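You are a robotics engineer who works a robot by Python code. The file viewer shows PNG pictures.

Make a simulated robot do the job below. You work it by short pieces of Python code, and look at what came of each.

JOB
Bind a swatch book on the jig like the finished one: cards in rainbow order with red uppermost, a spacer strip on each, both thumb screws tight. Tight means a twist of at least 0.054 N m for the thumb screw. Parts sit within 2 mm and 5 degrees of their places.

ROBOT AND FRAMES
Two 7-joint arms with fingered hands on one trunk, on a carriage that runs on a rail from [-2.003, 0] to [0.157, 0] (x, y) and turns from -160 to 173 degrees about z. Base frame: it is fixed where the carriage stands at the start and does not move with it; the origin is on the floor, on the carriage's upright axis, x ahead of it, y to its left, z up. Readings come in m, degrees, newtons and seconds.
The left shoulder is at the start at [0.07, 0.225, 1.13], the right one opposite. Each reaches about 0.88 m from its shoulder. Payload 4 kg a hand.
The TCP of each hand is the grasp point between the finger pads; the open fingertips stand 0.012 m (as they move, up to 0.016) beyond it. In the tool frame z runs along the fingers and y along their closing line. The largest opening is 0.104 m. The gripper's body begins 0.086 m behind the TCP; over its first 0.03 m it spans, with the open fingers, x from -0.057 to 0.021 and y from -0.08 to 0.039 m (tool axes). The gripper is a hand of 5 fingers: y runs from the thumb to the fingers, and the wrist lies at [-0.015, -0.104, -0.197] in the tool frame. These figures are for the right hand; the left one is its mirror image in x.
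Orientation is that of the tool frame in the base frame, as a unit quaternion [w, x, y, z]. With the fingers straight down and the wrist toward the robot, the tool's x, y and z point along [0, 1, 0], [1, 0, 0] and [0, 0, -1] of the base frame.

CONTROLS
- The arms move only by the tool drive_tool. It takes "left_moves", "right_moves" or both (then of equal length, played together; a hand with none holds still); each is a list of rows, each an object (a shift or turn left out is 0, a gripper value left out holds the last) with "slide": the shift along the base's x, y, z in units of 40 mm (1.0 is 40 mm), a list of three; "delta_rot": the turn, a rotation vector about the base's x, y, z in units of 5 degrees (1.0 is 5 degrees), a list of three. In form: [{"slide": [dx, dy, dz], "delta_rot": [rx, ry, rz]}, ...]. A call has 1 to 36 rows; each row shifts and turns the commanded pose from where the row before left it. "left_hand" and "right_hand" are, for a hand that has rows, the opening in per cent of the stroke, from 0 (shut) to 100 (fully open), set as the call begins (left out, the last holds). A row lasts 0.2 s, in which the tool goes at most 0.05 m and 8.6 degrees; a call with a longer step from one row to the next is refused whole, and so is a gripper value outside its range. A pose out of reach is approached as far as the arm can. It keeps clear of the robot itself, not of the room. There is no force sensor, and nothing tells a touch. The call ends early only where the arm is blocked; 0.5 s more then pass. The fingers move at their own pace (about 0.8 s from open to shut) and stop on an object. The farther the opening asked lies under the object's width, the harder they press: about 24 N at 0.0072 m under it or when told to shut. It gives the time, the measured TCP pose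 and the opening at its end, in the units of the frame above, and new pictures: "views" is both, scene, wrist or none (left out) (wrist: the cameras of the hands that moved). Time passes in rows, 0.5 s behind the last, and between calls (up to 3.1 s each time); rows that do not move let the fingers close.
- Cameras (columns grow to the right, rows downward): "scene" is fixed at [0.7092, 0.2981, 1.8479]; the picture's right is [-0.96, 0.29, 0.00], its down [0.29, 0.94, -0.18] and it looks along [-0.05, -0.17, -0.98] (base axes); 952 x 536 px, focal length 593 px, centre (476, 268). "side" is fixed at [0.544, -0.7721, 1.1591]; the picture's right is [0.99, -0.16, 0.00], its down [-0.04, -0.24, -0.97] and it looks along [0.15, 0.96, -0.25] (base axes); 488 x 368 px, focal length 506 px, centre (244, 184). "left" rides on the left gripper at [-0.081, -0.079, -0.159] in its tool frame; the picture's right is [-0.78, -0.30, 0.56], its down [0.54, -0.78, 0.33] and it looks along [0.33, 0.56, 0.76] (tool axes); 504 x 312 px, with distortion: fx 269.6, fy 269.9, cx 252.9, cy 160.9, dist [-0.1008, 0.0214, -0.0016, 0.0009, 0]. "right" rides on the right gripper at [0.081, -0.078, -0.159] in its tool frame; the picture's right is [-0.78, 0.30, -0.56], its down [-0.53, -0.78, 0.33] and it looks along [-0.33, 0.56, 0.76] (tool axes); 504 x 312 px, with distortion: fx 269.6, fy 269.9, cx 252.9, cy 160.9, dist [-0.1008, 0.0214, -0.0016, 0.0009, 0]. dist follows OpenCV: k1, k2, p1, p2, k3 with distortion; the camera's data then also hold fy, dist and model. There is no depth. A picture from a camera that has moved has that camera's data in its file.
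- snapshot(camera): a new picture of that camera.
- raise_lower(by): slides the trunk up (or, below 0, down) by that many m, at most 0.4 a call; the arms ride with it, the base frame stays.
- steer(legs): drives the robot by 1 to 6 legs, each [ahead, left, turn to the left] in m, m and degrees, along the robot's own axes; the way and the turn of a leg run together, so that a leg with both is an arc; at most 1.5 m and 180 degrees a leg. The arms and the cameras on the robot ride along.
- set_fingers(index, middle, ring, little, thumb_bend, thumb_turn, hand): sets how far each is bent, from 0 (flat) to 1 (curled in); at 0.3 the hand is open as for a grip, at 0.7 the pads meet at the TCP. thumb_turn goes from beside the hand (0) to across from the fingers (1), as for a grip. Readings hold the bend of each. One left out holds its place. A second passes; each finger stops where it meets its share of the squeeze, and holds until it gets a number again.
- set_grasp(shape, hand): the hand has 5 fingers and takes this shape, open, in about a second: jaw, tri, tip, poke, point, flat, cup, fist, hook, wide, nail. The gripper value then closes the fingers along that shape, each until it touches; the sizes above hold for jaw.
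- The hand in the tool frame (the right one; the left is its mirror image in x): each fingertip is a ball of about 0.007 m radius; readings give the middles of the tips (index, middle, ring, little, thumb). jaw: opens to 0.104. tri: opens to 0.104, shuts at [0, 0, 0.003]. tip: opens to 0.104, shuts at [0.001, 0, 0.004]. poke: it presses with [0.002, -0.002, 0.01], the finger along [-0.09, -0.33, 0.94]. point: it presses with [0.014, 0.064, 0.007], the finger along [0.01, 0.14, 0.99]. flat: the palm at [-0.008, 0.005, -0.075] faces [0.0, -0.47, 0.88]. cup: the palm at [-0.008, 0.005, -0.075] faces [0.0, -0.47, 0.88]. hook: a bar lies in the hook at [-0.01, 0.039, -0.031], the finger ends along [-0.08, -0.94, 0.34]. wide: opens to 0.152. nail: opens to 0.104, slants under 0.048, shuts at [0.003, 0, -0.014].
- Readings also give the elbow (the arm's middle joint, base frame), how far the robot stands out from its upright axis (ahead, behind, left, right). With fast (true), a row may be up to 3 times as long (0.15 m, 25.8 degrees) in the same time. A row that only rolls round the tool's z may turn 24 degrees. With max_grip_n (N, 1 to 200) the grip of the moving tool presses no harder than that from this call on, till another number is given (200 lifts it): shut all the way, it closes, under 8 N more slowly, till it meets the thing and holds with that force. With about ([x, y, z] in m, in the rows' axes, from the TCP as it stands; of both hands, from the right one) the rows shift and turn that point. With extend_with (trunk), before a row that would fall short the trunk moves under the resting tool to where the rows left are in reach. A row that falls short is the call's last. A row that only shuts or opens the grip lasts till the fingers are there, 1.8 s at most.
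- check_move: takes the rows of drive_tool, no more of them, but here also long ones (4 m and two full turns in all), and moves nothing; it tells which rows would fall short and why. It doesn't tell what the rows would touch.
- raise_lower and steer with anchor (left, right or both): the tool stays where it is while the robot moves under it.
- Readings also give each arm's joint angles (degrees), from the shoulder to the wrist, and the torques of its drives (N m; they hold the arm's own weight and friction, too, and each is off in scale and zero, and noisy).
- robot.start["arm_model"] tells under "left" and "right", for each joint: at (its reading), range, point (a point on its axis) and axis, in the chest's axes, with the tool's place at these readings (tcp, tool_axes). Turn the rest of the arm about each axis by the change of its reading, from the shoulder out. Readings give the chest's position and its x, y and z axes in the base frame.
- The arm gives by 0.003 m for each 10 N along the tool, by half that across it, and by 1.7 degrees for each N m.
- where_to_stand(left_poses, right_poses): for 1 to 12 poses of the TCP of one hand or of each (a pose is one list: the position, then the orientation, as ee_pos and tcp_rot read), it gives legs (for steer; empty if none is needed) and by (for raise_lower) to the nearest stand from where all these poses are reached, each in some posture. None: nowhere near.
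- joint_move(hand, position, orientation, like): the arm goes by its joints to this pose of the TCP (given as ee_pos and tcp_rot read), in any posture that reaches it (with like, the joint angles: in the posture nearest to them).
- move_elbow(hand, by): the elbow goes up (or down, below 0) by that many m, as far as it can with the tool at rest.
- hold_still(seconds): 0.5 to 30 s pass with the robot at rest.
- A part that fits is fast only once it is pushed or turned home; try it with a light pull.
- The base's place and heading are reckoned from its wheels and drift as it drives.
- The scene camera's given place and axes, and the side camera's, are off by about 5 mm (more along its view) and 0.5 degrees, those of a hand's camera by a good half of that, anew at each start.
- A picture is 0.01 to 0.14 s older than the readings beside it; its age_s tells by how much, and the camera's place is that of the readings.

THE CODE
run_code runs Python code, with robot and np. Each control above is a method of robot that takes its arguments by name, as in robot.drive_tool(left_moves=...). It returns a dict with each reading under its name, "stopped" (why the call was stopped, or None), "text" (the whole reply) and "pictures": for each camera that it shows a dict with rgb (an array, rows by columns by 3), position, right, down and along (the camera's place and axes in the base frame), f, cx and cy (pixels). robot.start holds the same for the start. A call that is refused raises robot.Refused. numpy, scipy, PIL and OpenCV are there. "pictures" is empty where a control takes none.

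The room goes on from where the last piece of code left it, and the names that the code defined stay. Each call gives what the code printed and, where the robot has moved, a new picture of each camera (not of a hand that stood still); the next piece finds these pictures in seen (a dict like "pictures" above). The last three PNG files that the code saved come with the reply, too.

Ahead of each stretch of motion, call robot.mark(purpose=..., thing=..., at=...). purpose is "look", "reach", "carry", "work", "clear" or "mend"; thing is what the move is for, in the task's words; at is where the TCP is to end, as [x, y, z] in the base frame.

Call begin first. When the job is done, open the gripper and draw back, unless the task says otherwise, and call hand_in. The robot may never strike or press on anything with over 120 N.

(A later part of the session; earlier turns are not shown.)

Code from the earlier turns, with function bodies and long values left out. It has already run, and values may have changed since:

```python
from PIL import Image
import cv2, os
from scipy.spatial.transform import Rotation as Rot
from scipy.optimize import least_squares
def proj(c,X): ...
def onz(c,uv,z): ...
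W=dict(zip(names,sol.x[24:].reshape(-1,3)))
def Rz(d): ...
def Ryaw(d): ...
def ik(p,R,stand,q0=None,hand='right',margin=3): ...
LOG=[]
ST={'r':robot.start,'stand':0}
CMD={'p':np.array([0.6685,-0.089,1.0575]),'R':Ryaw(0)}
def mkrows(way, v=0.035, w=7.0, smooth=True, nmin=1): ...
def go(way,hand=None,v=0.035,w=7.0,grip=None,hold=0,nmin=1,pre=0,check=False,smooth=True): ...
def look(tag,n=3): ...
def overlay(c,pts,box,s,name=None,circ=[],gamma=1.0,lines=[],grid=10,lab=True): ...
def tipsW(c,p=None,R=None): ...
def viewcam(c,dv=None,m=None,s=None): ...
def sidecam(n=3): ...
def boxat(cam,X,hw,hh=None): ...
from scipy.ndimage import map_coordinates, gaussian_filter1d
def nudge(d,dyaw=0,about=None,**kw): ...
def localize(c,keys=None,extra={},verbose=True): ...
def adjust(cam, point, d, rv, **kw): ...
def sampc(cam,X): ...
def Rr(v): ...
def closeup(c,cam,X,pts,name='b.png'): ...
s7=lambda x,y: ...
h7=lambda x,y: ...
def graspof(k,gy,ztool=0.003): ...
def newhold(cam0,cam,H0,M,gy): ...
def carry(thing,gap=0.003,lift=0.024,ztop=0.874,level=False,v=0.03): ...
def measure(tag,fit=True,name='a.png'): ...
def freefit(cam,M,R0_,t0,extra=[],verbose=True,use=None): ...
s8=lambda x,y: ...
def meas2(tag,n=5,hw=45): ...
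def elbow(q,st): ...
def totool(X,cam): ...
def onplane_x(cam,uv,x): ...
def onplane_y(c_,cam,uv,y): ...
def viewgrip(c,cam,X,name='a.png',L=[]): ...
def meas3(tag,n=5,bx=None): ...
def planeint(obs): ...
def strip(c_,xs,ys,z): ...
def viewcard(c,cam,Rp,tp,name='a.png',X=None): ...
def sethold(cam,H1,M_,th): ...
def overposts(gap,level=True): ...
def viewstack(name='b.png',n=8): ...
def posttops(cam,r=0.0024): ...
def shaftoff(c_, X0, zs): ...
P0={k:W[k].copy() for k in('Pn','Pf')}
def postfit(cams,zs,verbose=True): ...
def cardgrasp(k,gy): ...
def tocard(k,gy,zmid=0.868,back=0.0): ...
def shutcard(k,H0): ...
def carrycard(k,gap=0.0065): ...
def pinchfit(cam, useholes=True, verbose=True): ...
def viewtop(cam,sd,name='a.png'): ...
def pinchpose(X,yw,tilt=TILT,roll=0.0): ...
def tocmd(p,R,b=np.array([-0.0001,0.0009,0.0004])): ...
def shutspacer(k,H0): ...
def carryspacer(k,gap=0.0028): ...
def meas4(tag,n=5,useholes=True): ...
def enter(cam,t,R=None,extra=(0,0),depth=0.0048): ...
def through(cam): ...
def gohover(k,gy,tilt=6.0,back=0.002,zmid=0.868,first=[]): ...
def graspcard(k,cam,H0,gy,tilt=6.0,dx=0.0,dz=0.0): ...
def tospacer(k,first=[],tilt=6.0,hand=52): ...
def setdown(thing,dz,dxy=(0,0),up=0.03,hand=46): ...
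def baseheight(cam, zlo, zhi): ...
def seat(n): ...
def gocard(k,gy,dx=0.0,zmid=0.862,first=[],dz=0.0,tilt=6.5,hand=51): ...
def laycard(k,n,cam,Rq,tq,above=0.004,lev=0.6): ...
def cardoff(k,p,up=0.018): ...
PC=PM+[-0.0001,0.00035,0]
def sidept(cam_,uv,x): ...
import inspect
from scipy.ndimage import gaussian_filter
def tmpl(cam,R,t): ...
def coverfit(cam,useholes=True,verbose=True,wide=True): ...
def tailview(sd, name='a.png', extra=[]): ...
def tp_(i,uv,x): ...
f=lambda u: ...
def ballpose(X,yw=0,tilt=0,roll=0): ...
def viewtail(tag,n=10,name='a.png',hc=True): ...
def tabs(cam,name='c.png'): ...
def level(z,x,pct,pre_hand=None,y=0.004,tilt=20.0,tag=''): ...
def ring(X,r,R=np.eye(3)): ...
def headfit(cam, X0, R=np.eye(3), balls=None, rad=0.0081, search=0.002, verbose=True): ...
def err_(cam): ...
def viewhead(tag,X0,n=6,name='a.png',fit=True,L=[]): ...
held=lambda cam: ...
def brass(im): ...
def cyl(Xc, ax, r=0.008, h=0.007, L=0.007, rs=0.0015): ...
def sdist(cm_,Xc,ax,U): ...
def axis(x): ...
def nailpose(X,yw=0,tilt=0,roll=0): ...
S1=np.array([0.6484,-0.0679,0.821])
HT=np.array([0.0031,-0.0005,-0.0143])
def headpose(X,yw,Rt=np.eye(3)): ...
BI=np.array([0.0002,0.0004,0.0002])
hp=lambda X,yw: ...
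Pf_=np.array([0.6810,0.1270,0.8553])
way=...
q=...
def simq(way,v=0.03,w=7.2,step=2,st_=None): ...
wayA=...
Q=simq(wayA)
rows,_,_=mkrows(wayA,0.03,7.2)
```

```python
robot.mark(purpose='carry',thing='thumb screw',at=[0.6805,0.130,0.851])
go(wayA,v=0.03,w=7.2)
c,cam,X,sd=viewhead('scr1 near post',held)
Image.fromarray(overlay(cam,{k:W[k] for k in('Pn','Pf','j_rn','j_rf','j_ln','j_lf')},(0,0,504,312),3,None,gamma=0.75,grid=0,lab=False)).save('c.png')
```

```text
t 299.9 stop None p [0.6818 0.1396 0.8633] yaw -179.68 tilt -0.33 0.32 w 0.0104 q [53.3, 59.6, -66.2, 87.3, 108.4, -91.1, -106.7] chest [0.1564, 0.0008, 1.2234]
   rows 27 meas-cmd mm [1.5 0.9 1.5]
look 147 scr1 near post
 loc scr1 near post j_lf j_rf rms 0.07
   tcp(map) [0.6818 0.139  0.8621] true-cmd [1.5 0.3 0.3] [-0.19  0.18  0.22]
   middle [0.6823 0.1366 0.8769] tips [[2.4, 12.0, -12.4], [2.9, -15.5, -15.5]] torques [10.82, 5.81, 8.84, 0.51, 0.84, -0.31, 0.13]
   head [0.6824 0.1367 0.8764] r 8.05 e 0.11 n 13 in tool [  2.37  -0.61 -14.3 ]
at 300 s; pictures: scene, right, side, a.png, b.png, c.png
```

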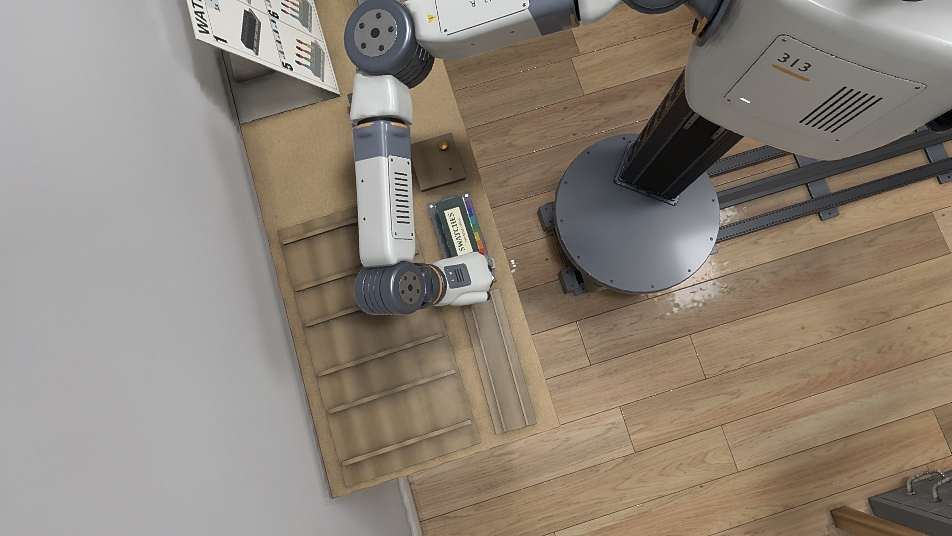

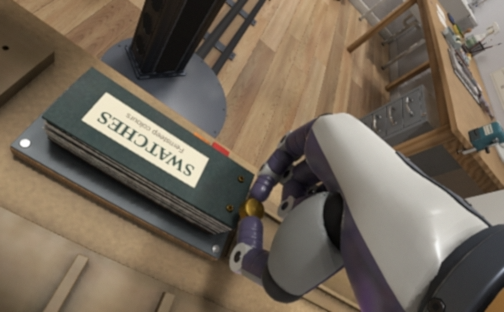

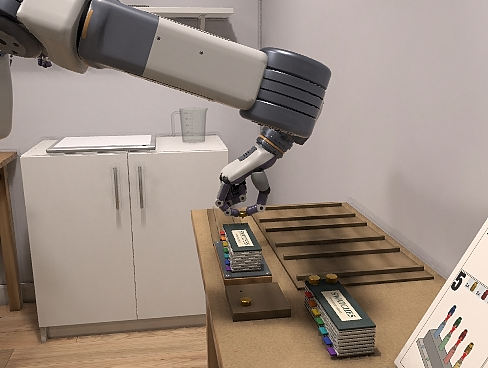

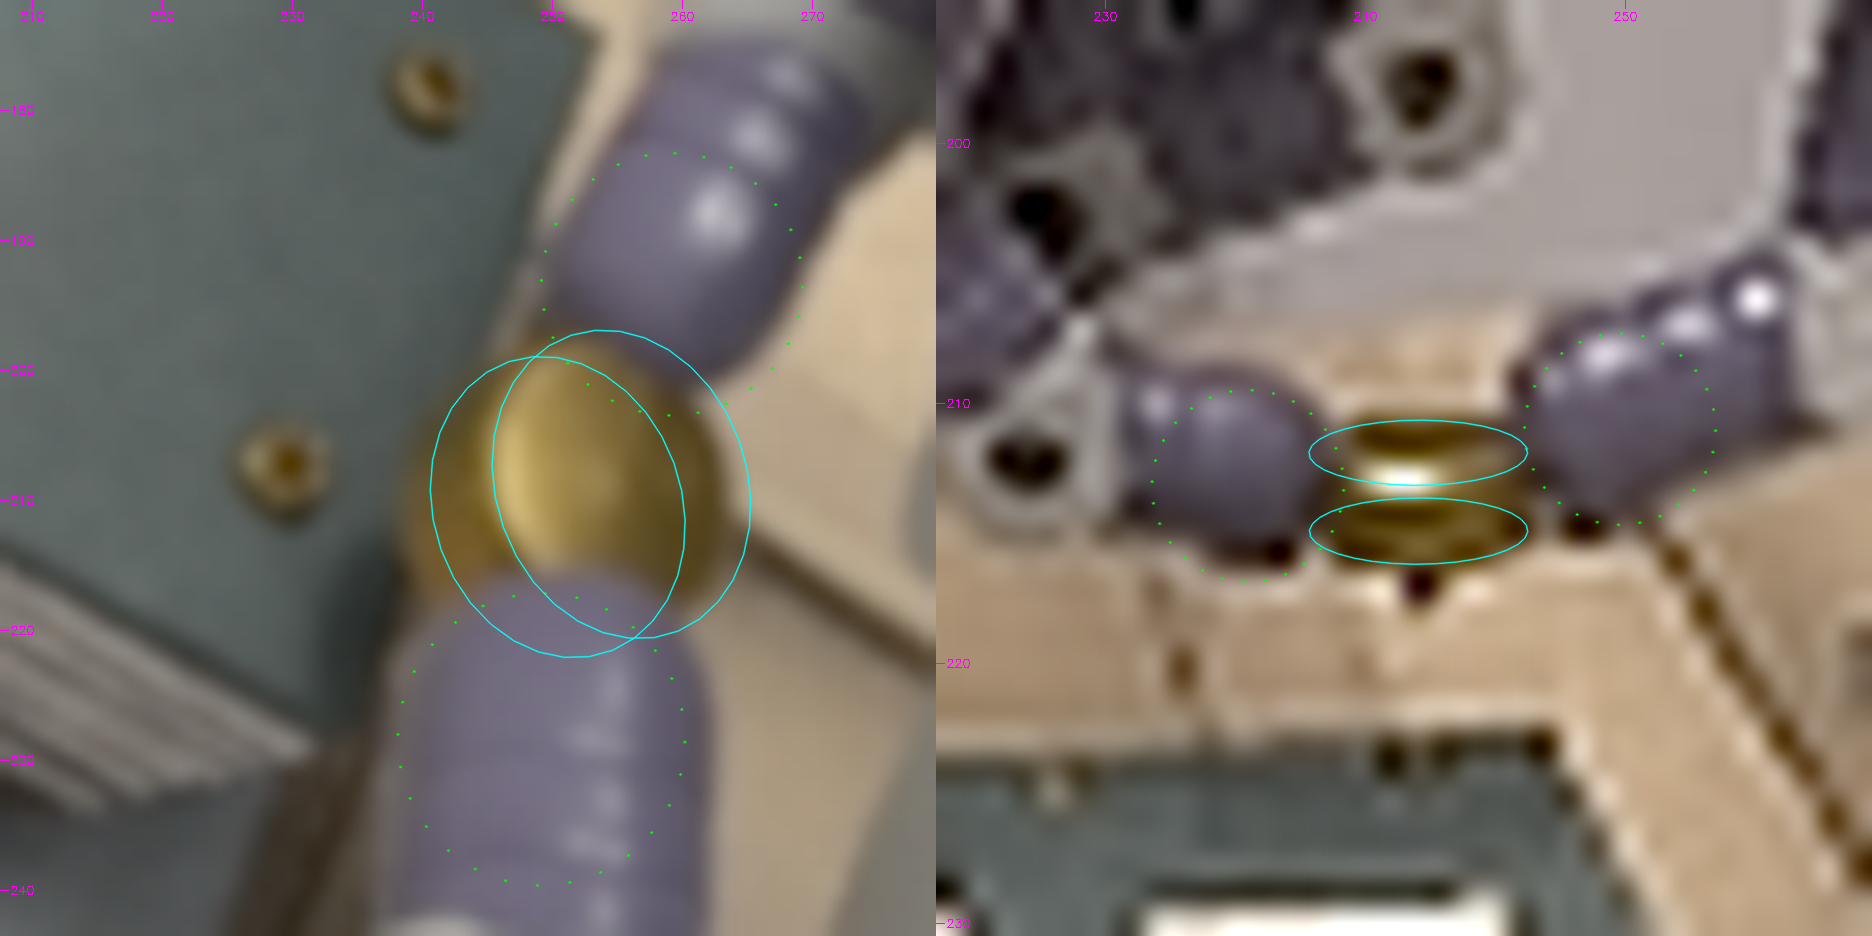

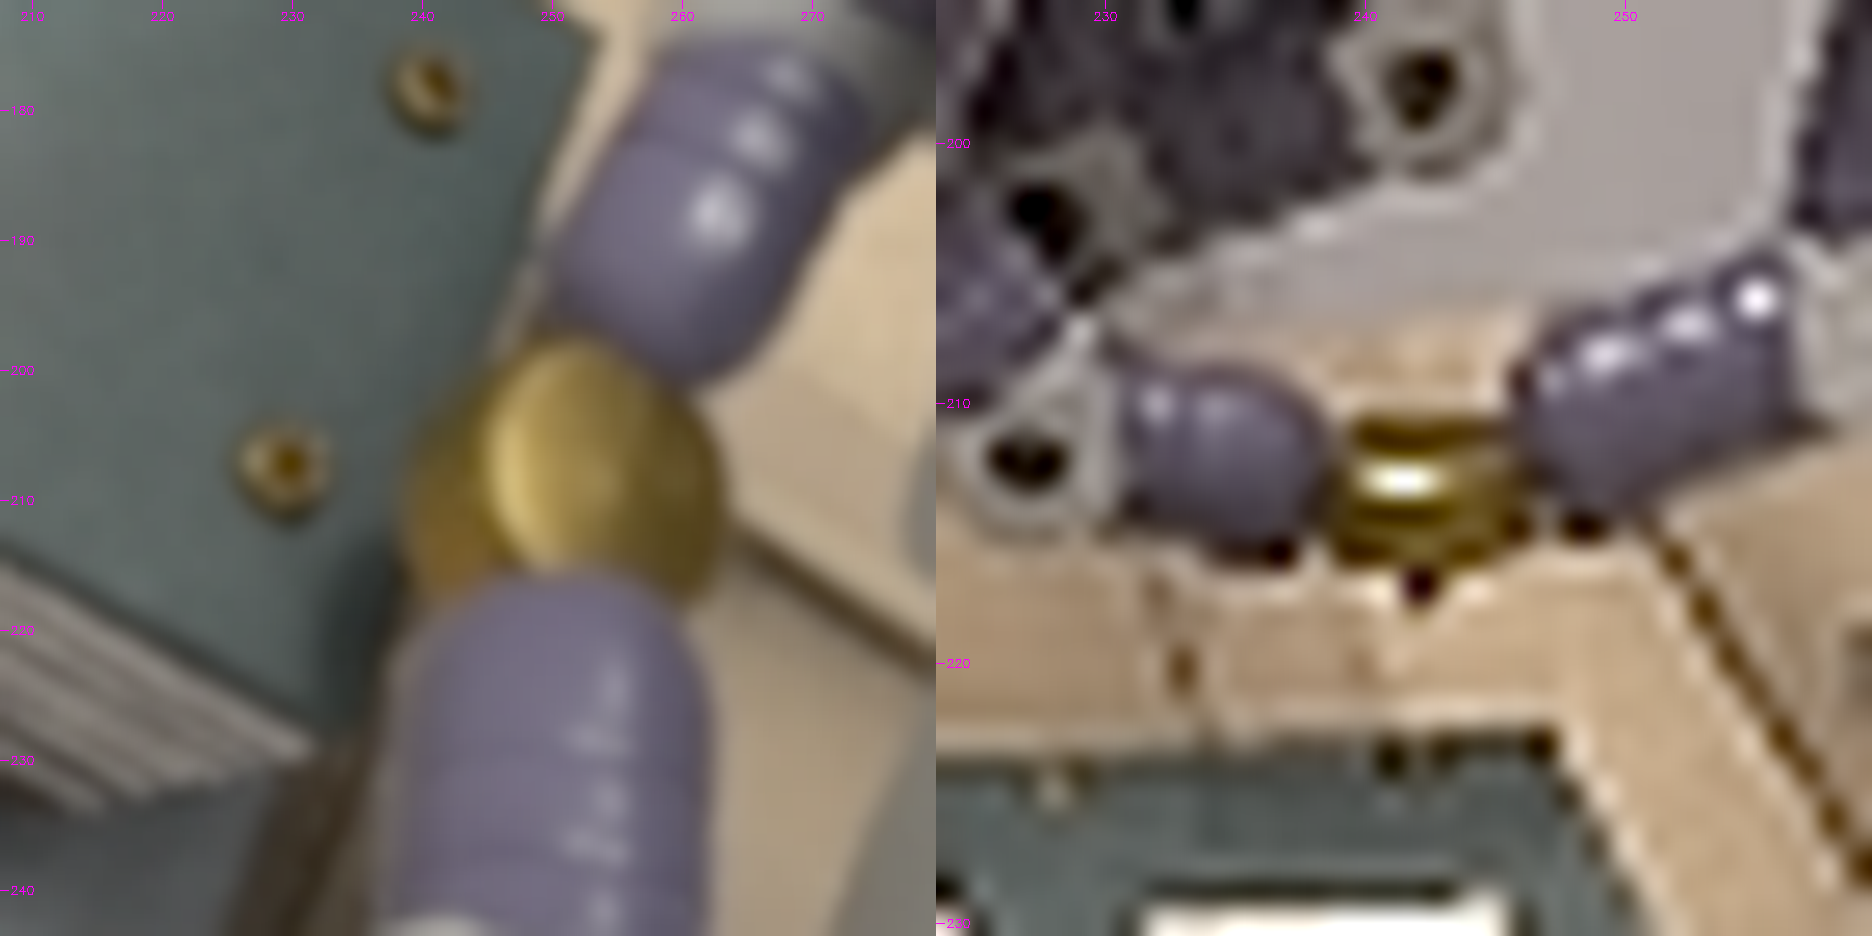

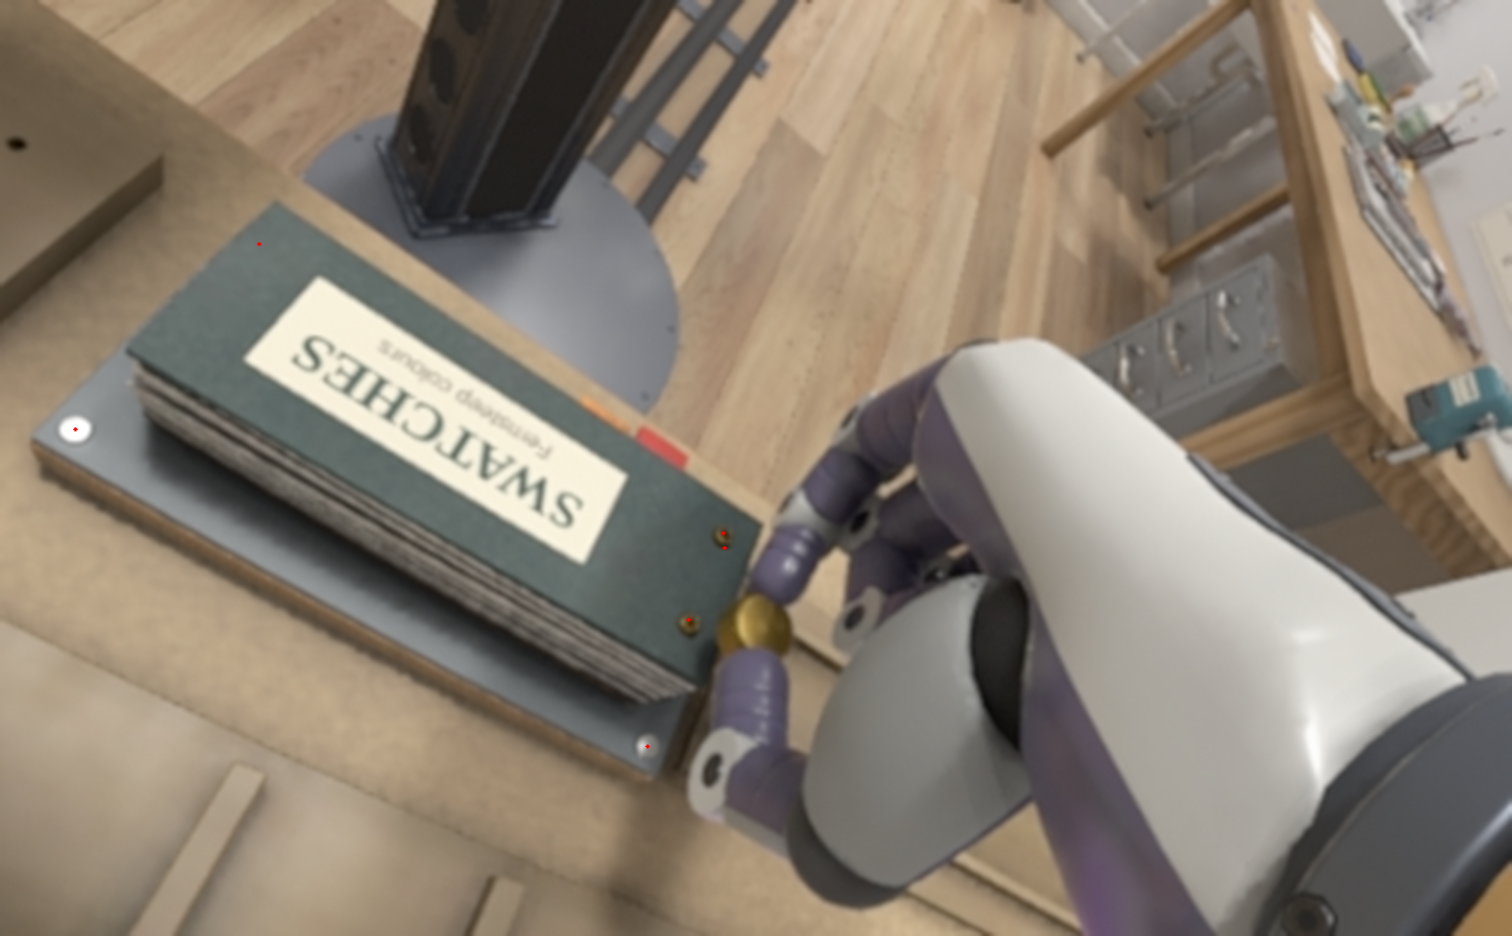

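```python
EDG={'far':(np.radians(np.arange(150,222,8)),0.0004,0.0078),'rim':(np.radians(np.arange(-22,40,7)),0.0010,0.0079),'wall':(np.radians(np.arange(-22,34,7)),0.0060,0.0080)}
EOFF={k:np.zeros(len(v[0])) for k,v in EDG.items()}
def hpose(x):
    # x: top centre (tool), lean about tool y (shank toward +x), lean about tool x
    return x[:3],Rot.from_rotvec([x[4],x[3],0]).as_matrix()
def hcurves(cam,x,dr=0):
    t,R=hpose(x); out={}
    for k,(a,d,r) in EDG.items():
        rr=r+EOFF[k]+dr; P=np.c_[rr*np.cos(a),rr*np.sin(a),0*a+d]@R.T+t; out[k]=proj(cam,cam['tp']+P@cam['tR'].T)
    return out
def hedges(cam,x,half=1.6):
    C=hcurves(cam,x); C2=hcurves(cam,x,0.0005); out={}; sampc(cam,np.zeros((1,3)))
    for k,U in C.items():
        tg=np.gradient(U,axis=0); n=np.c_[tg[:,1],-tg[:,0]]; n/=np.linalg.norm(n,axis=1,keepdims=True); sg=np.sign(((C2[k]-U)*n).sum(1)); n*=sg[:,None]; sc_=((C2[k]-U)*n).sum(1)/0.0005
        s=np.arange(-half-1,half+1,0.05); Q=U[:,None]+s[None,:,None]*n[:,None]
        v=np.stack([map_coordinates(sp,[Q[...,1],Q[...,0]],order=3,prefilter=False) for sp in cam['spl']],-1)
        if k=='rim': g=-gaussian_filter1d(v[...,1]+v[...,2],5,axis=1,order=1,mode='nearest')
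        else: g=np.linalg.norm(gaussian_filter1d(np.dstack([0.5*v.mean(-1),v[...,0]+v[...,1]-2*v[...,2]]),5,axis=1,order=1,mode='nearest'),axis=2)
        g=g*np.exp(-(s/(half*1.6))**2); w=np.clip(g-0.7*g.max(1,keepdims=True),0,None); o=(w*s).sum(1)/np.maximum(w.sum(1),1e-9); out[k]=(U+o[:,None]*n,n,sc_,o)
    return out
def leanfit(cam,x0,sig=(0.002,0.0003,0.0004,0.3,0.03),verbose=True):
    x=np.array(x0,float)
    for it in range(5):
        E=hedges(cam,x,2.0 if it<2 else 1.2)
        def f_(x_):
            C=hcurves(cam,x_); return np.concatenate([((C[k]-E[k][0])*E[k][1]).sum(1)/0.25 for k in E]+[(x_-x0)/sig])
        s=least_squares(f_,x,loss='soft_l1',x_scale=1e-3); x=s.x
    t,R=hpose(x); tip=t+R@[0,0,0.0116]
    if verbose: print('   lean %.1f roll %.1f top(tool)'%(np.degrees(x[3]),np.degrees(x[4])),np.round(1000*t,2),'tip(tool)',np.round(1000*tip,2),'tip(map)',np.round(cam['tp']+cam['tR']@tip,5),'cost %.1f'%s.cost)
    return x
# calibrate on the screw standing in its block
acc={k:[] for k in EDG}
for i,Xt in((143,None),(144,None),(142,None)):
    cm_=viewcam(LOG[i]); Tt=tipsW(LOG[i],cm_['tp'],cm_['tR']); Xh=headfit(cm_,np.r_[S1[:2],0.821],balls=[(Tt[0],0.0075),(Tt[4],0.0095)],verbose=False)[0]+[0,0,0.0006]
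    x=np.r_[cm_['tR'].T@(Xh-cm_['tp']),0,0]; E=hedges(cm_,x)
    for k in E: acc[k].append(E[k][3]/E[k][2])
for k in acc: print(k,np.round(1000*np.array(acc[k]),2).tolist()); EOFF[k]=np.median(acc[k],0)
X0h=np.array([0.0029,-0.0005,-0.0149,0,0])
for i in (144,145,146,147): print(i,end=''); xl=leanfit(viewcam(LOG[i]),X0h)
def headlines(cam,x):
    t,R=hpose(x); w_=lambda P:cam['tp']+(P@R.T+t)@cam['tR'].T; z=lambda d:np.array([0,0,d])
    return [w_(ring(z(0.0006),0.0079)),w_(ring(z(0.006),0.008)),w_(ring(z(0.0116),0.0013)),w_(np.array([z(0),z(0.0116)]))]
def viewlean(cam,x,name='a.png',sd=None):
    sd=sd or sidecam(16); LL=headlines(cam,x); Xc=LL[1].mean(0)
    a=overlay(cam,{},(220,176,282,238),15,None,gamma=0.65,lines=LL); b=overlay(sd,{'p':Pf_,'n':P0['Pn']},boxat(sd,Xc,15),31,None,gamma=0.7,lines=LL,lab=False); Image.fromarray(np.hstack([a[:930],b[:930]])).save(name)
viewlean(cam,xl); Image.fromarray(posttops(cam)).save('b.png')
```

```text
far [[-0.02, 0.07, 0.11, 0.05, -0.01, 0.05, 0.03, 0.09, 0.16], [0.03, -0.06, 0.05, 0.17, 0.22, 0.23, 0.24, 0.22, 0.19], [0.04, 0.01, 0.01, 0.01, 0.06, 0.04, 0.07, 0.07, 0.11]]
rim [[-0.1, 0.02, 0.21, 0.21, 0.22, 0.3, 0.25, 0.31, 0.43], [0.03, 0.04, 0.02, 0.06, 0.1, 0.16, 0.16, 0.16, 0.11], [-0.17, -0.03, 0.05, 0.32, 0.42, 0.45, 0.22, 0.06, -0.01]]
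wall [[0.48, 0.57, 0.77, 0.22, -0.12, -0.41, -0.56, -0.55], [0.33, 0.29, 0.19, 0.06, -0.34, -0.47, -0.59, -0.55], [-0.85, -0.4, -0.44, -0.35, -0.43, -0.63, -0.73, -0.72]]
144   lean -1.7 roll 1.1 top(tool) [  2.72  -0.73 -14.74] tip(tool) [ 2.39 -0.96 -3.15] tip(map) [ 0.6483 -0.0679  0.8099] cost 6.6
145   lean -0.9 roll 0.3 top(tool) [  3.21  -0.61 -15.19] tip(tool) [ 3.02 -0.66 -3.59] tip(map) [ 0.6484 -0.0677  0.8145] cost 6.6
146   lean 0.2 roll 1.7 top(tool) [  4.22  -0.53 -16.27] tip(tool) [ 4.26 -0.88 -4.67] tip(map) [ 0.6476 -0.0642  0.8282] cost 31.1
147   lean 7.9 roll -0.5 top(tool) [  2.43  -1.39 -14.57] tip(tool) [ 4.03 -1.28 -3.08] tip(map) [0.6831 0.135  0.8652] cost 13.6
at 300 s; pictures: a.png, b.png
```

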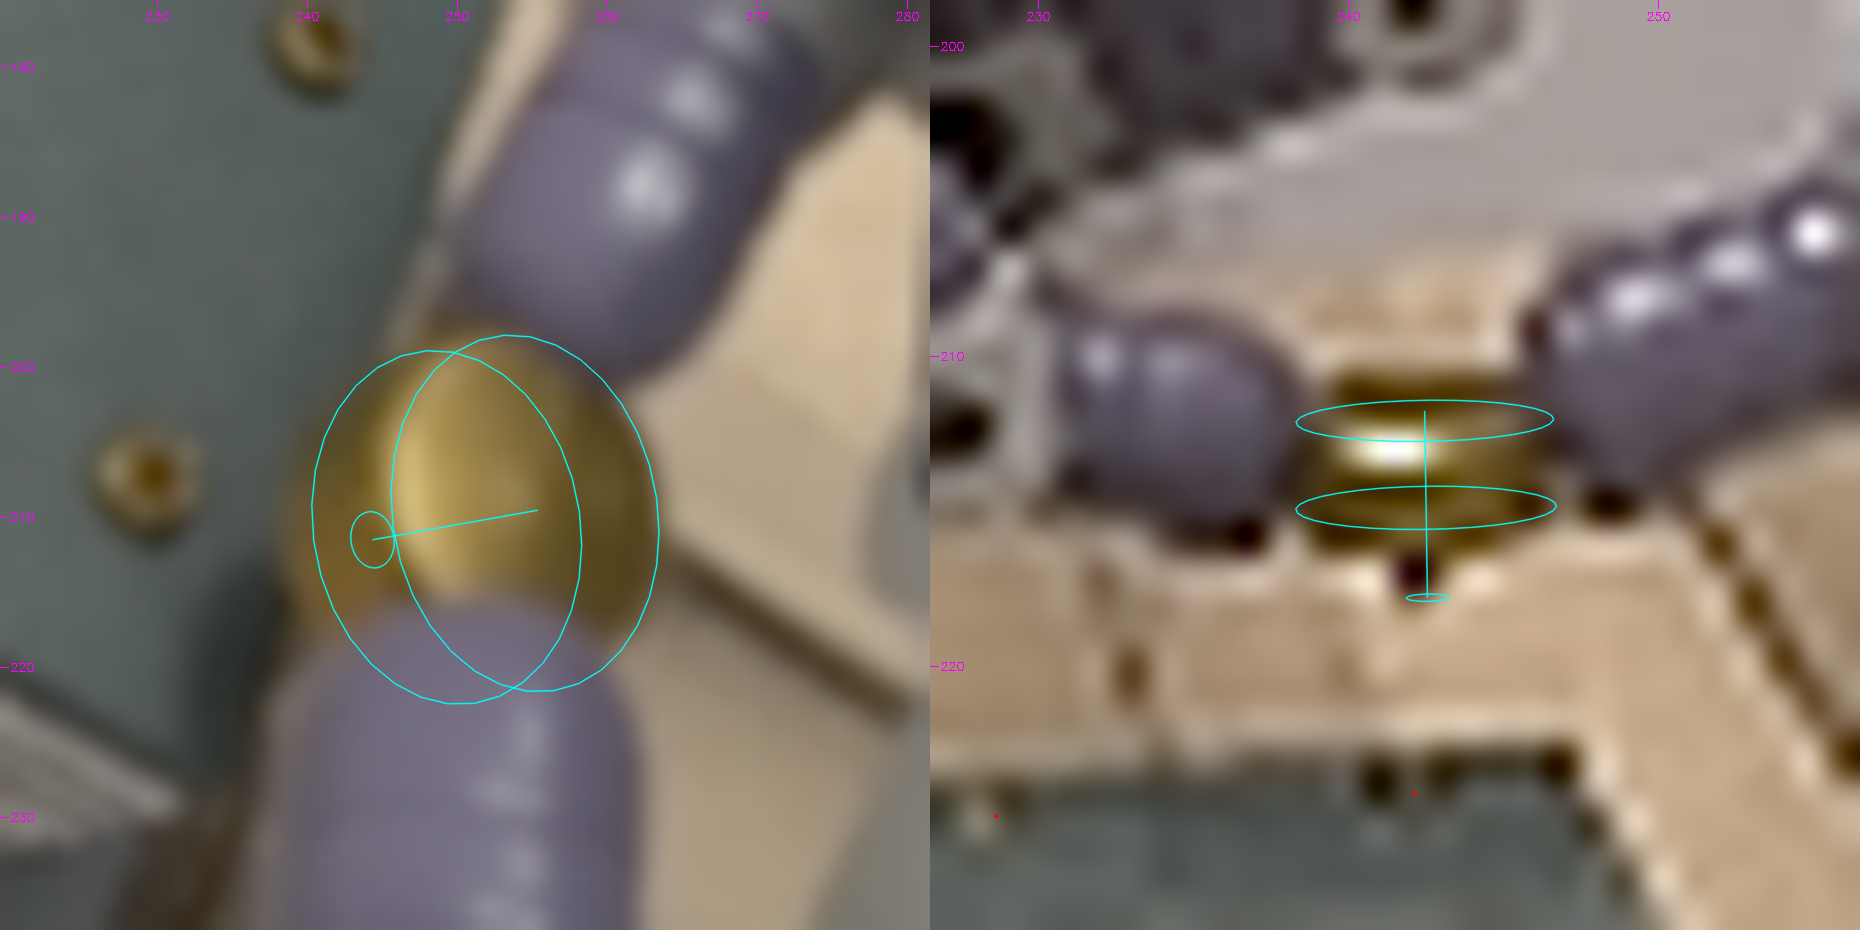

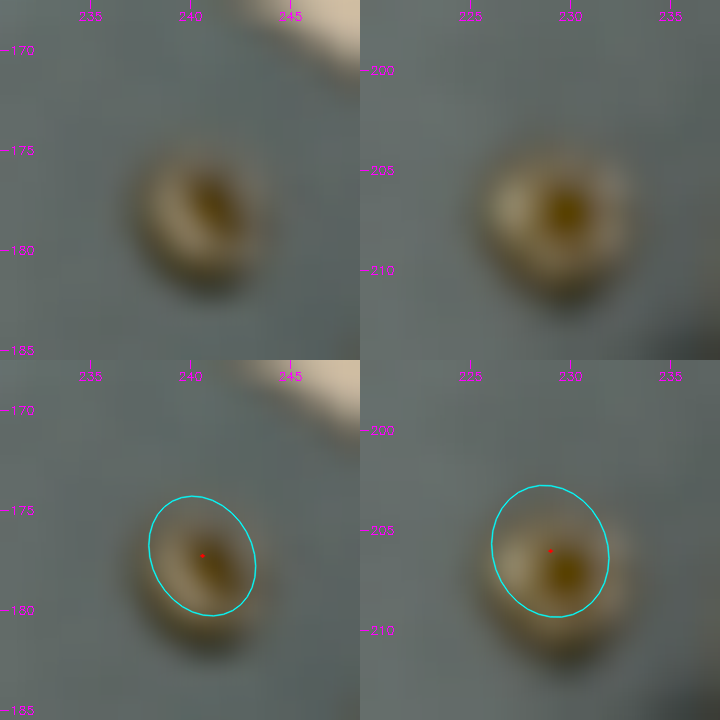

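```python
EDG['wall']=(np.radians(np.arange(-15,34,7)),0.0068,0.0080); EOFF['wall']=np.full(len(EDG['wall'][0]),0.0001)
for i in (144,145,146,147): print(i,end=''); xl=leanfit(viewcam(LOG[i]),np.array([0.0029,-0.0009,-0.0149,0.1*(i==147),0]))
PF=onz(cam,np.array([229.6,207.1]),0.8553).ravel(); PN=onz(cam,np.array([240.7,177.9]),0.8553).ravel(); print(PF,PN)
# the label as a further landmark
LX,LY=np.meshgrid(np.arange(0.6505,0.686,0.0006),np.arange(0.012,0.102,0.0006)); LP=np.c_[LX.ravel(),LY.ravel(),0*LX.ravel()+0.855]
def ltm(cm_):
    v=np.log(sampc(cm_,LP[None])[0].mean(-1).clip(3,None)+8).reshape(LX.shape); return (gaussian_filter(v,0.8)-gaussian_filter(v,4))[3:-3,3:-3].ravel()
cam_ref=cam; L0=ltm(cam)
def covermove(cm_,verbose=True):
    # shift and turn of the cover (about the middle of the posts) against the reference picture
    base=LP.copy()
    def f_(x):
        global LP
        LP=(base-PC)@Rz(np.degrees(x[2])).T+PC+[x[0],x[1],0]; uv=proj(cm_,LP).reshape(LX.shape+(2,))[3:-3,3:-3].reshape(-1,2); v=ltm(cm_); LP=base
        return ((v-L0)/0.03)[ok]
    uv=proj(cm_,base).reshape(LX.shape+(2,))[3:-3,3:-3].reshape(-1,2); ok=(uv[:,0]>6)&(uv[:,1]>6)&(uv[:,1]<305)&(uv[:,0]<232)
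    s=least_squares(f_,np.zeros(3),loss='cauchy',x_scale=1e-3,diff_step=None); x=s.x
    if verbose: print('   cover moved',np.round(1000*x[:2],2),'yaw %.2f'%np.degrees(x[2]),'n',ok.sum(),'cost/n %.2f'%(s.cost/max(1,ok.sum())))
    return x
t_,R_=hpose(xl); tip=cam['tp']+cam['tR']@(t_+R_@[0,0,0.0118]); axw=cam['tR']@R_@[0,0,1.]; print(tip,axw)
lean=np.degrees(xl[3])+1.5; rv=-lean*cam['tR'][:,1]
e=err_(cam); d=PF+[0,0,0.0016]-tip+0.5*(e-np.array([0.001,0.0003,0.0002]))
p1,R1=adjust(cam,tip,d,rv); print(rv,Rr(rv)@axw,d)
go([(p1+[0,0.001,0.004],R1),(p1,R1)],nmin=4)
c=look('scr1 over post',n=8); cam=localize(c); xl=leanfit(cam,xl); mv=covermove(cam); viewlean(cam,xl); print(ST['r']['right_width'],PF)
```

```text
144   lean -1.5 roll 1.1 top(tool) [  2.79  -0.83 -14.91] tip(tool) [ 2.49 -1.05 -3.32] tip(map) [ 0.6482 -0.0679  0.81  ] cost 3.4
145   lean -1.4 roll 1.5 top(tool) [  3.19  -0.79 -15.23] tip(tool) [ 2.9  -1.1  -3.64] tip(map) [ 0.6481 -0.068   0.8146] cost 4.8
146   lean 0.7 roll 11.9 top(tool) [  4.29  -0.66 -17.01] tip(tool) [ 4.43 -3.05 -5.66] tip(map) [ 0.6458 -0.0655  0.8291] cost 27.8
147   lean 8.0 roll -0.3 top(tool) [  2.42  -1.33 -14.58] tip(tool) [ 4.04 -1.26 -3.09] tip(map) [0.6831 0.135  0.8652] cost 6.5
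[0.6814 0.1275 0.8553] [0.6557 0.1272 0.8553]
[0.6831 0.1349 0.865 ] [-0.0085 -0.1429 -0.9897]
[ 9.53    0.0362 -0.0306] [-0.0092  0.0229 -0.9997] [-0.0015 -0.0075 -0.008 ]
t 301.1 stop None p [0.6806 0.1303 0.8554] yaw -179.58 tilt -0.21 -9.33 w 0.0104 q [47.7, 65.3, -63.4, 91.9, 111.3, -82.6, -114.9] chest [0.1563, 0.0004, 1.2234]
   rows 4 meas-cmd mm [ 1.7613 -1.3733  0.935 ]
look 148 scr1 over post
 loc scr1 over post j_lf j_rf rms 0.06
   tcp(map) [0.6797 0.1316 0.8548] true-cmd [ 0.8 -0.1  0.3] [-0.12  0.11  0.28]
   lean 1.2 roll 0.5 top(tool) [  3.03  -1.2  -14.6 ] tip(tool) [ 3.28 -1.3  -3.  ] tip(map) [0.681  0.1279 0.8572] cost 5.5
   cover moved [-0.06 -0.24] yaw 0.05 n 7776 cost/n 0.06
0.0104 [0.6814 0.1275 0.8553]
at 301 s; pictures: scene, right, side, a.png
```

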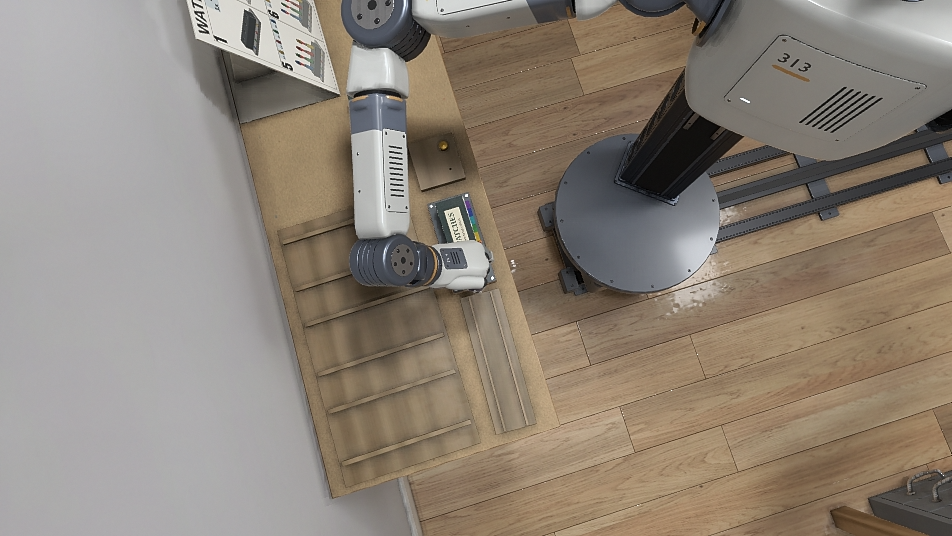

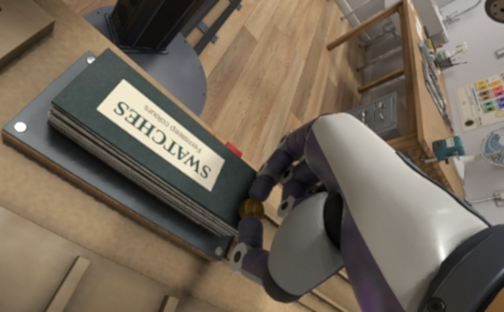

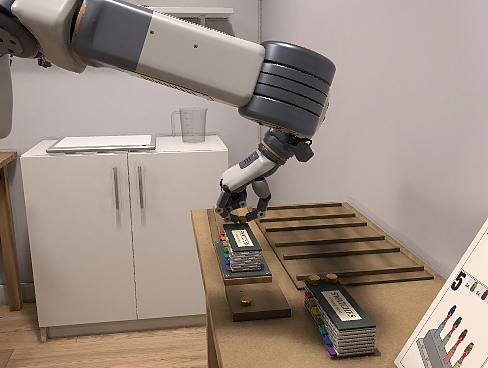

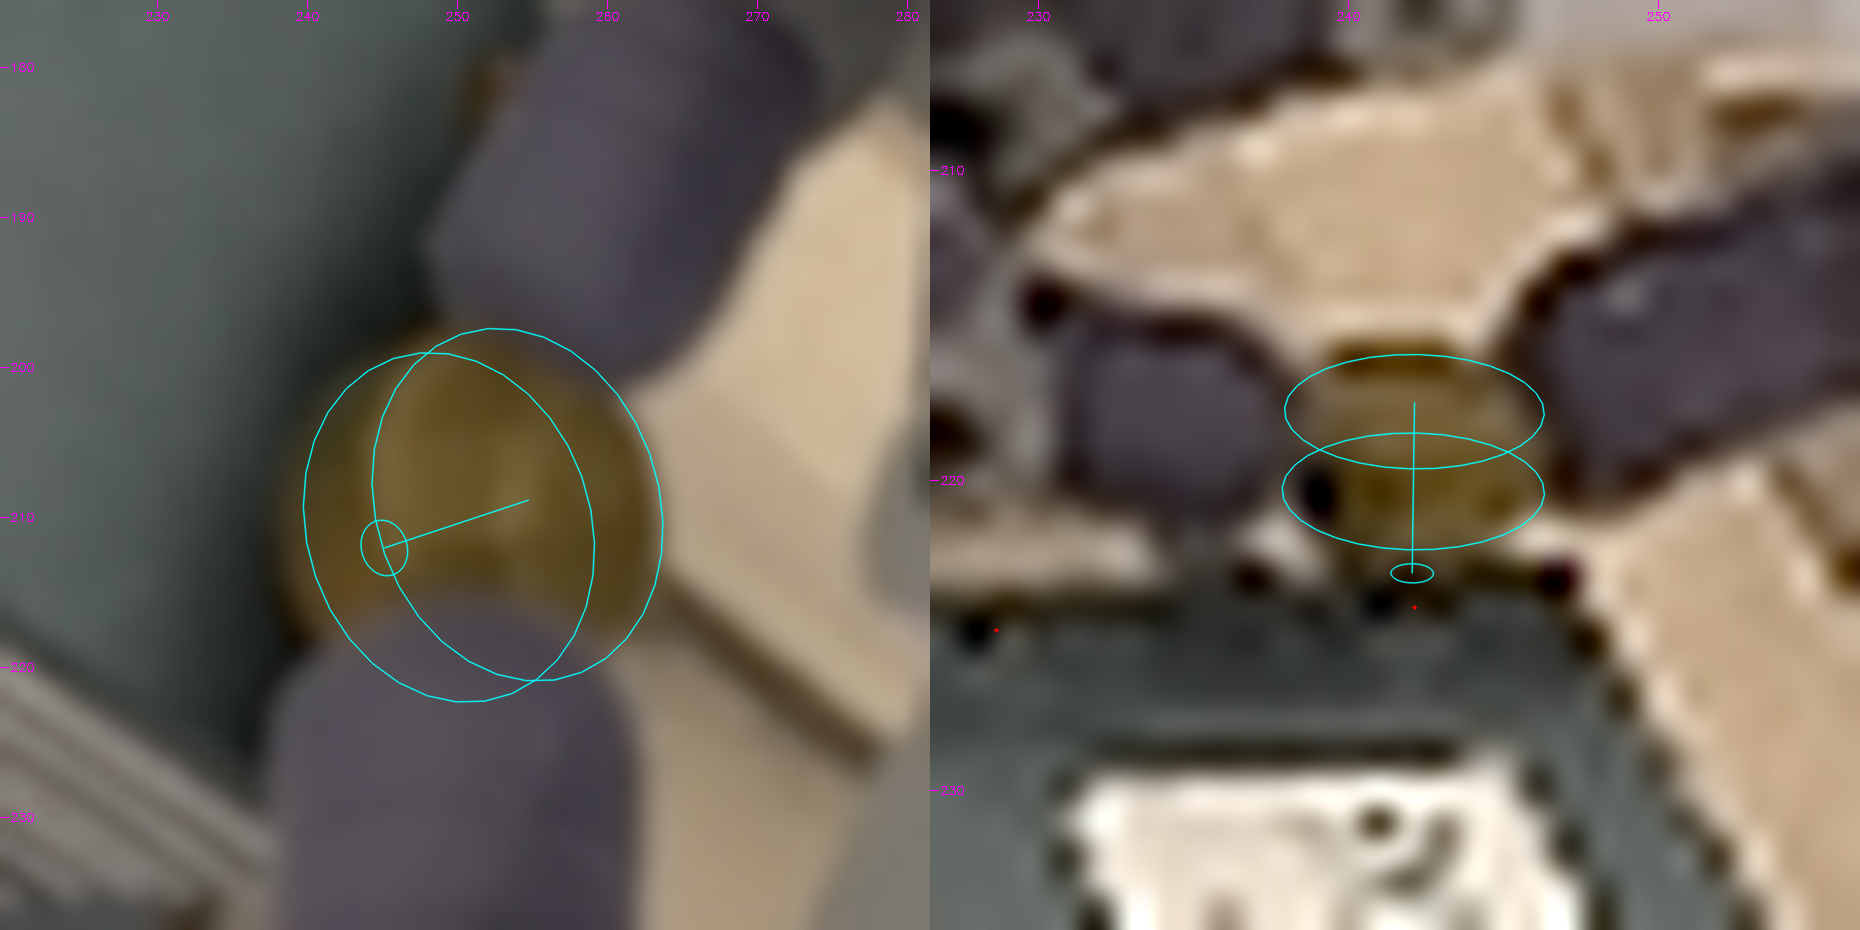

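```python
import matplotlib; matplotlib.use('Agg'); import matplotlib.pyplot as plt
sd147=sd; sd148=sidecam(30)
fig,axs=plt.subplots(3,3,figsize=(18,11))
for j,(nm,im,cols,rows_) in enumerate((('147',sd147['rgb'],[240,241,243,244],range(205,222)),('148',sd148['rgb'],[240,241,243,244],range(210,227)),('scr2',sd148['rgb'],[244,245,246],range(293,311)))):
    v=im[list(rows_)][:,cols].mean(1); axs[0,j].plot(list(rows_),v[:,0],'r.-',list(rows_),v[:,1],'g.-',list(rows_),v[:,2],'b.-'); axs[0,j].set_title(nm); axs[0,j].grid(); axs[0,j].set_xticks(list(rows_))
for j,i in enumerate((143,144,145,146,147,148)):
    im=LOG[i]['rgb']; xs=np.arange(232,271); v=im[207:212,232:271].mean(0); a_=axs[1+j//3,j%3]; a_.plot(xs,v[:,0],'r.-',xs,v[:,1],'g.-',xs,v[:,2],'b.-'); a_.set_title(str(i)); a_.grid(); a_.set_xticks(xs[::2])
plt.tight_layout(); plt.savefig('a.png',dpi=100); plt.close()
```

```text
Traceback (most recent call last):
  File "code192", line 1, in <module>
    import matplotlib; matplotlib.use('Agg'); import matplotlib.pyplot as plt
    ^^^^^^^^^^^^^^^^^
ModuleNotFoundError: No module named 'matplotlib'
at 301 s; pictures: none, as the robot has not moved
```

```python
sd147=sd; sd148=sidecam(30)
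def plotrgb(xs,v,title,w=620,h=340):
    im=np.full((h,w,3),255,np.uint8); fx=lambda x:int(30+(x-xs[0])/(xs[-1]-xs[0])*(w-45)); top=max(60,v.max()*1.05); fy=lambda y:int(h-25-y/top*(h-45))
    for x in xs:
        cv2.line(im,(fx(x),15),(fx(x),h-25),(225,225,225),1)
        if x%2==0: cv2.putText(im,str(x),(fx(x)-11,h-8),0,0.35,(0,0,0),1)
    for j,col in enumerate(((220,0,0),(0,160,0),(0,0,220))):
        P=np.array([[fx(x),fy(y)] for x,y in zip(xs,v[:,j])],np.int32); cv2.polylines(im,[P],False,col,1,cv2.LINE_AA)
        for p_ in P: cv2.circle(im,tuple(int(t) for t in p_),2,col,-1)
    cv2.putText(im,title+' max %.0f'%top,(40,13),0,0.45,(0,0,0),1); return im
A=[plotrgb(np.array(list(r_)),im[list(r_)][:,cols].mean(1),nm) for nm,im,cols,r_ in(('147',sd147['rgb'],[240,244],range(205,222)),('148',sd148['rgb'],[240,244],range(210,227)),('scr2',sd148['rgb'],[244,245,246],range(293,311)))]
B=[plotrgb(np.arange(232,271),LOG[i]['rgb'][207:212,232:271].mean(0),str(i)) for i in(143,144,145,146,147,148)]
Image.fromarray(np.vstack([np.hstack(A),np.hstack(B[:3]),np.hstack(B[3:])])).save('a.png')
```

```text
at 301 s; pictures: a.png
```

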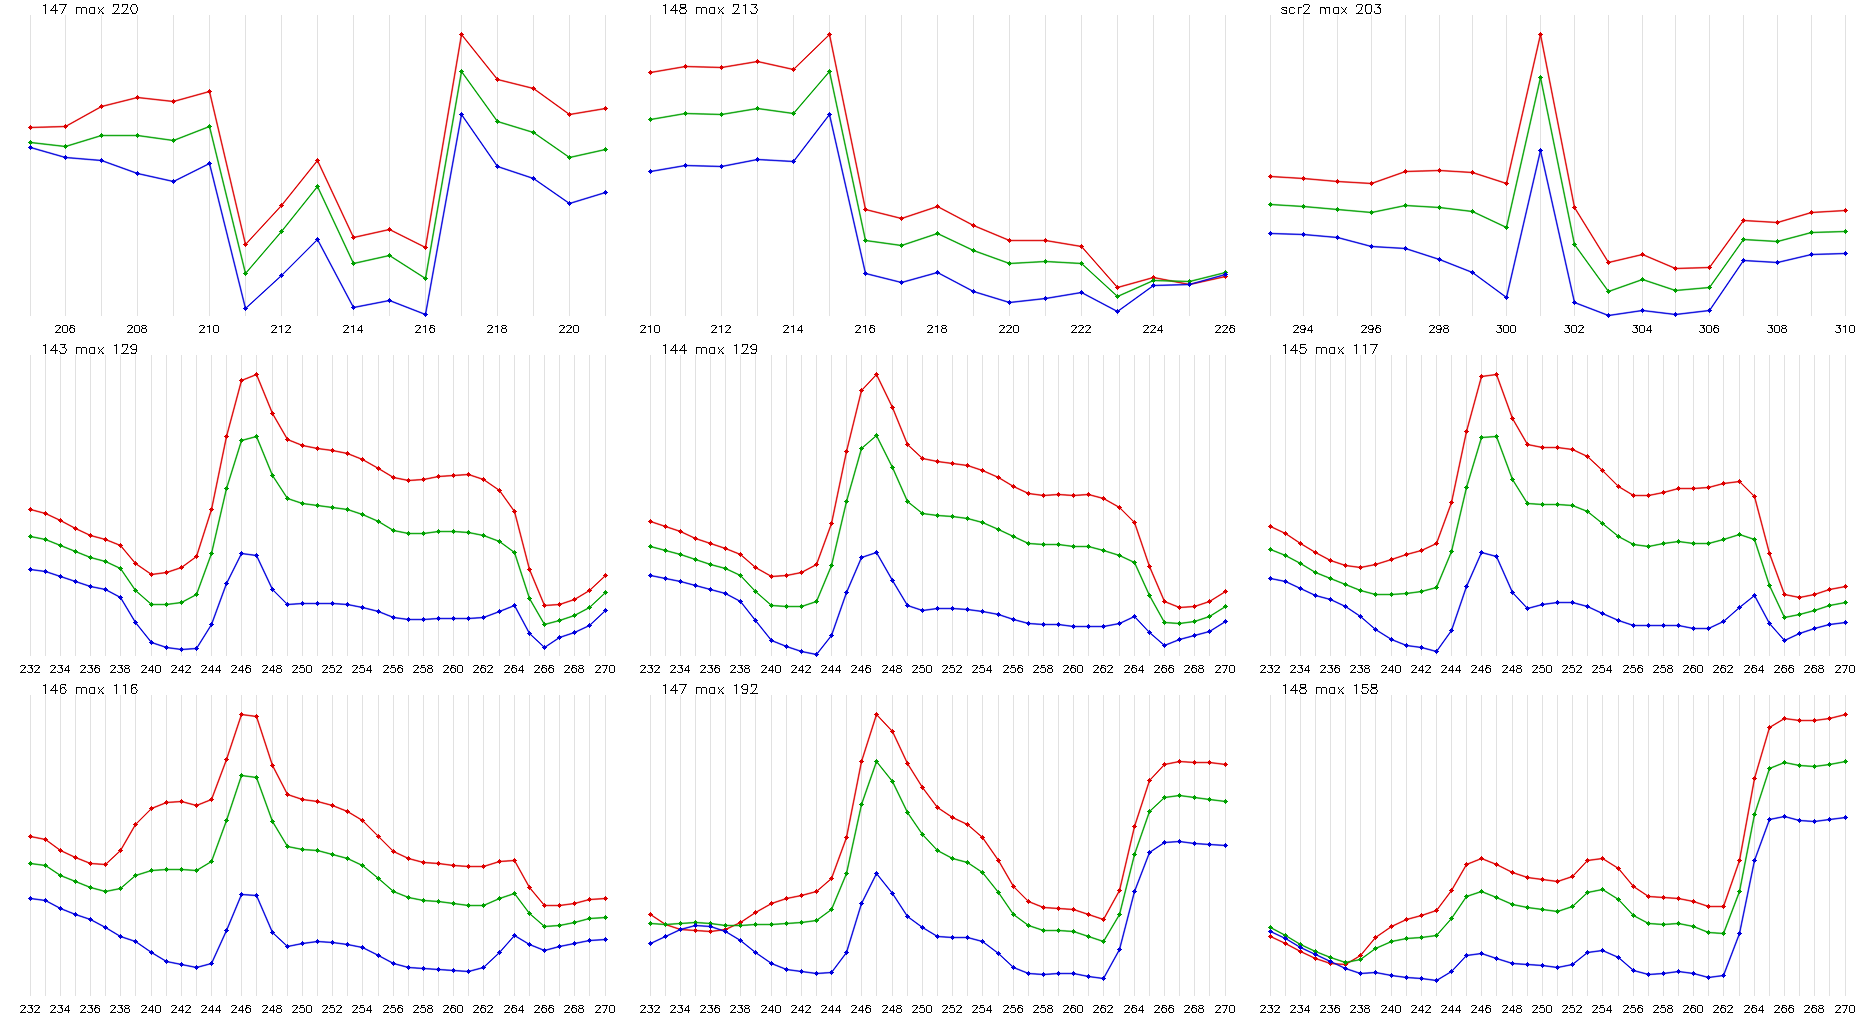

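```python
TIP=np.array([0.0031,-0.0007,-0.0031]); HTOP=np.array([0.0031,-0.0007,-0.0150])
def tippose(X,yw): R=Ryaw(yw); return np.array(X)-R@TIP,R
tgt=np.array([0.6812,0.1273,0.8553]); b_=np.array([0.0010,0.0001,0.0003])
p1,R1=tocmd(*tippose(tgt+[0,0,0.0018],180),b_)
go([(p1,R1),(p1-[0,0,0.0013],R1),(p1-[0,0,0.0033],R1)],nmin=6,w=5)
def viewscrew(tag,n=6,top=None):
    c=look(tag,n=n); cam=localize(c); sd=sidecam(8); e=err_(cam); tp__=cam['tp']+cam['tR']@TIP; T=tipsW(c,cam['tp'],cam['tR'])
    print('   tip as held',np.round(tp__,5),'tips',np.round(1000*np.array(c['r']['right_fingertips'])[[0,4]],1).tolist(),'torques',c['r']['right_joint torques'])
    x=np.r_[HTOP,0,0]; LL=headlines(cam,x); E=hedges(cam,x,2.0); print('   edges px',{k:round(float(np.median(v[3])),2) for k,v in E.items()})
    a=overlay(cam,{},(220,176,282,238),15,None,gamma=0.65,lines=LL); b=overlay(sd,{'p':Pf_,'n':P0['Pn']},(220,203,256,239),26,None,gamma=0.7,lines=LL,lab=False); Image.fromarray(np.hstack([a[:930],b[:930]])).save('a.png')
    a=overlay(cam,{},(220,176,282,238),15,None,gamma=0.65); b=overlay(sd,{},(220,203,256,239),26,None,gamma=0.7); Image.fromarray(np.hstack([a[:930],b[:930]])).save('b.png')
    return c,cam,sd
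c,cam,sd=viewscrew('scr1 entered'); mv=covermove(cam)
```

```text
t 302.7 stop None p [0.6789 0.1302 0.8516] yaw -179.68 tilt -0.16 0.49 w 0.0104 q [51.3, 60.3, -65.8, 87.8, 107.8, -90.2, -107.6] chest [0.1562, 0.0007, 1.2235]
   rows 6 meas-cmd mm [-0.6 -0.1  1.2]
look 149 scr1 entered
 loc scr1 entered j_rf rms 0.02
   tcp(map) [0.6796 0.1304 0.8515] true-cmd [0.1 0.1 1.1] [-0.27  0.12  0.26]
   tip as held [0.6803 0.1273 0.8546] tips [[2.4, 12.0, -12.4], [2.9, -15.5, -15.5]] torques [9.58, 5.16, 8.18, 0.6, 0.41, -0.04, -0.06]
   edges px {'far': -0.29, 'rim': -1.02, 'wall': -0.77}
   cover moved [-0.46 -0.66] yaw 0.13 n 7776 cost/n 0.07
at 303 s; pictures: scene, right, side, a.png, b.png
```

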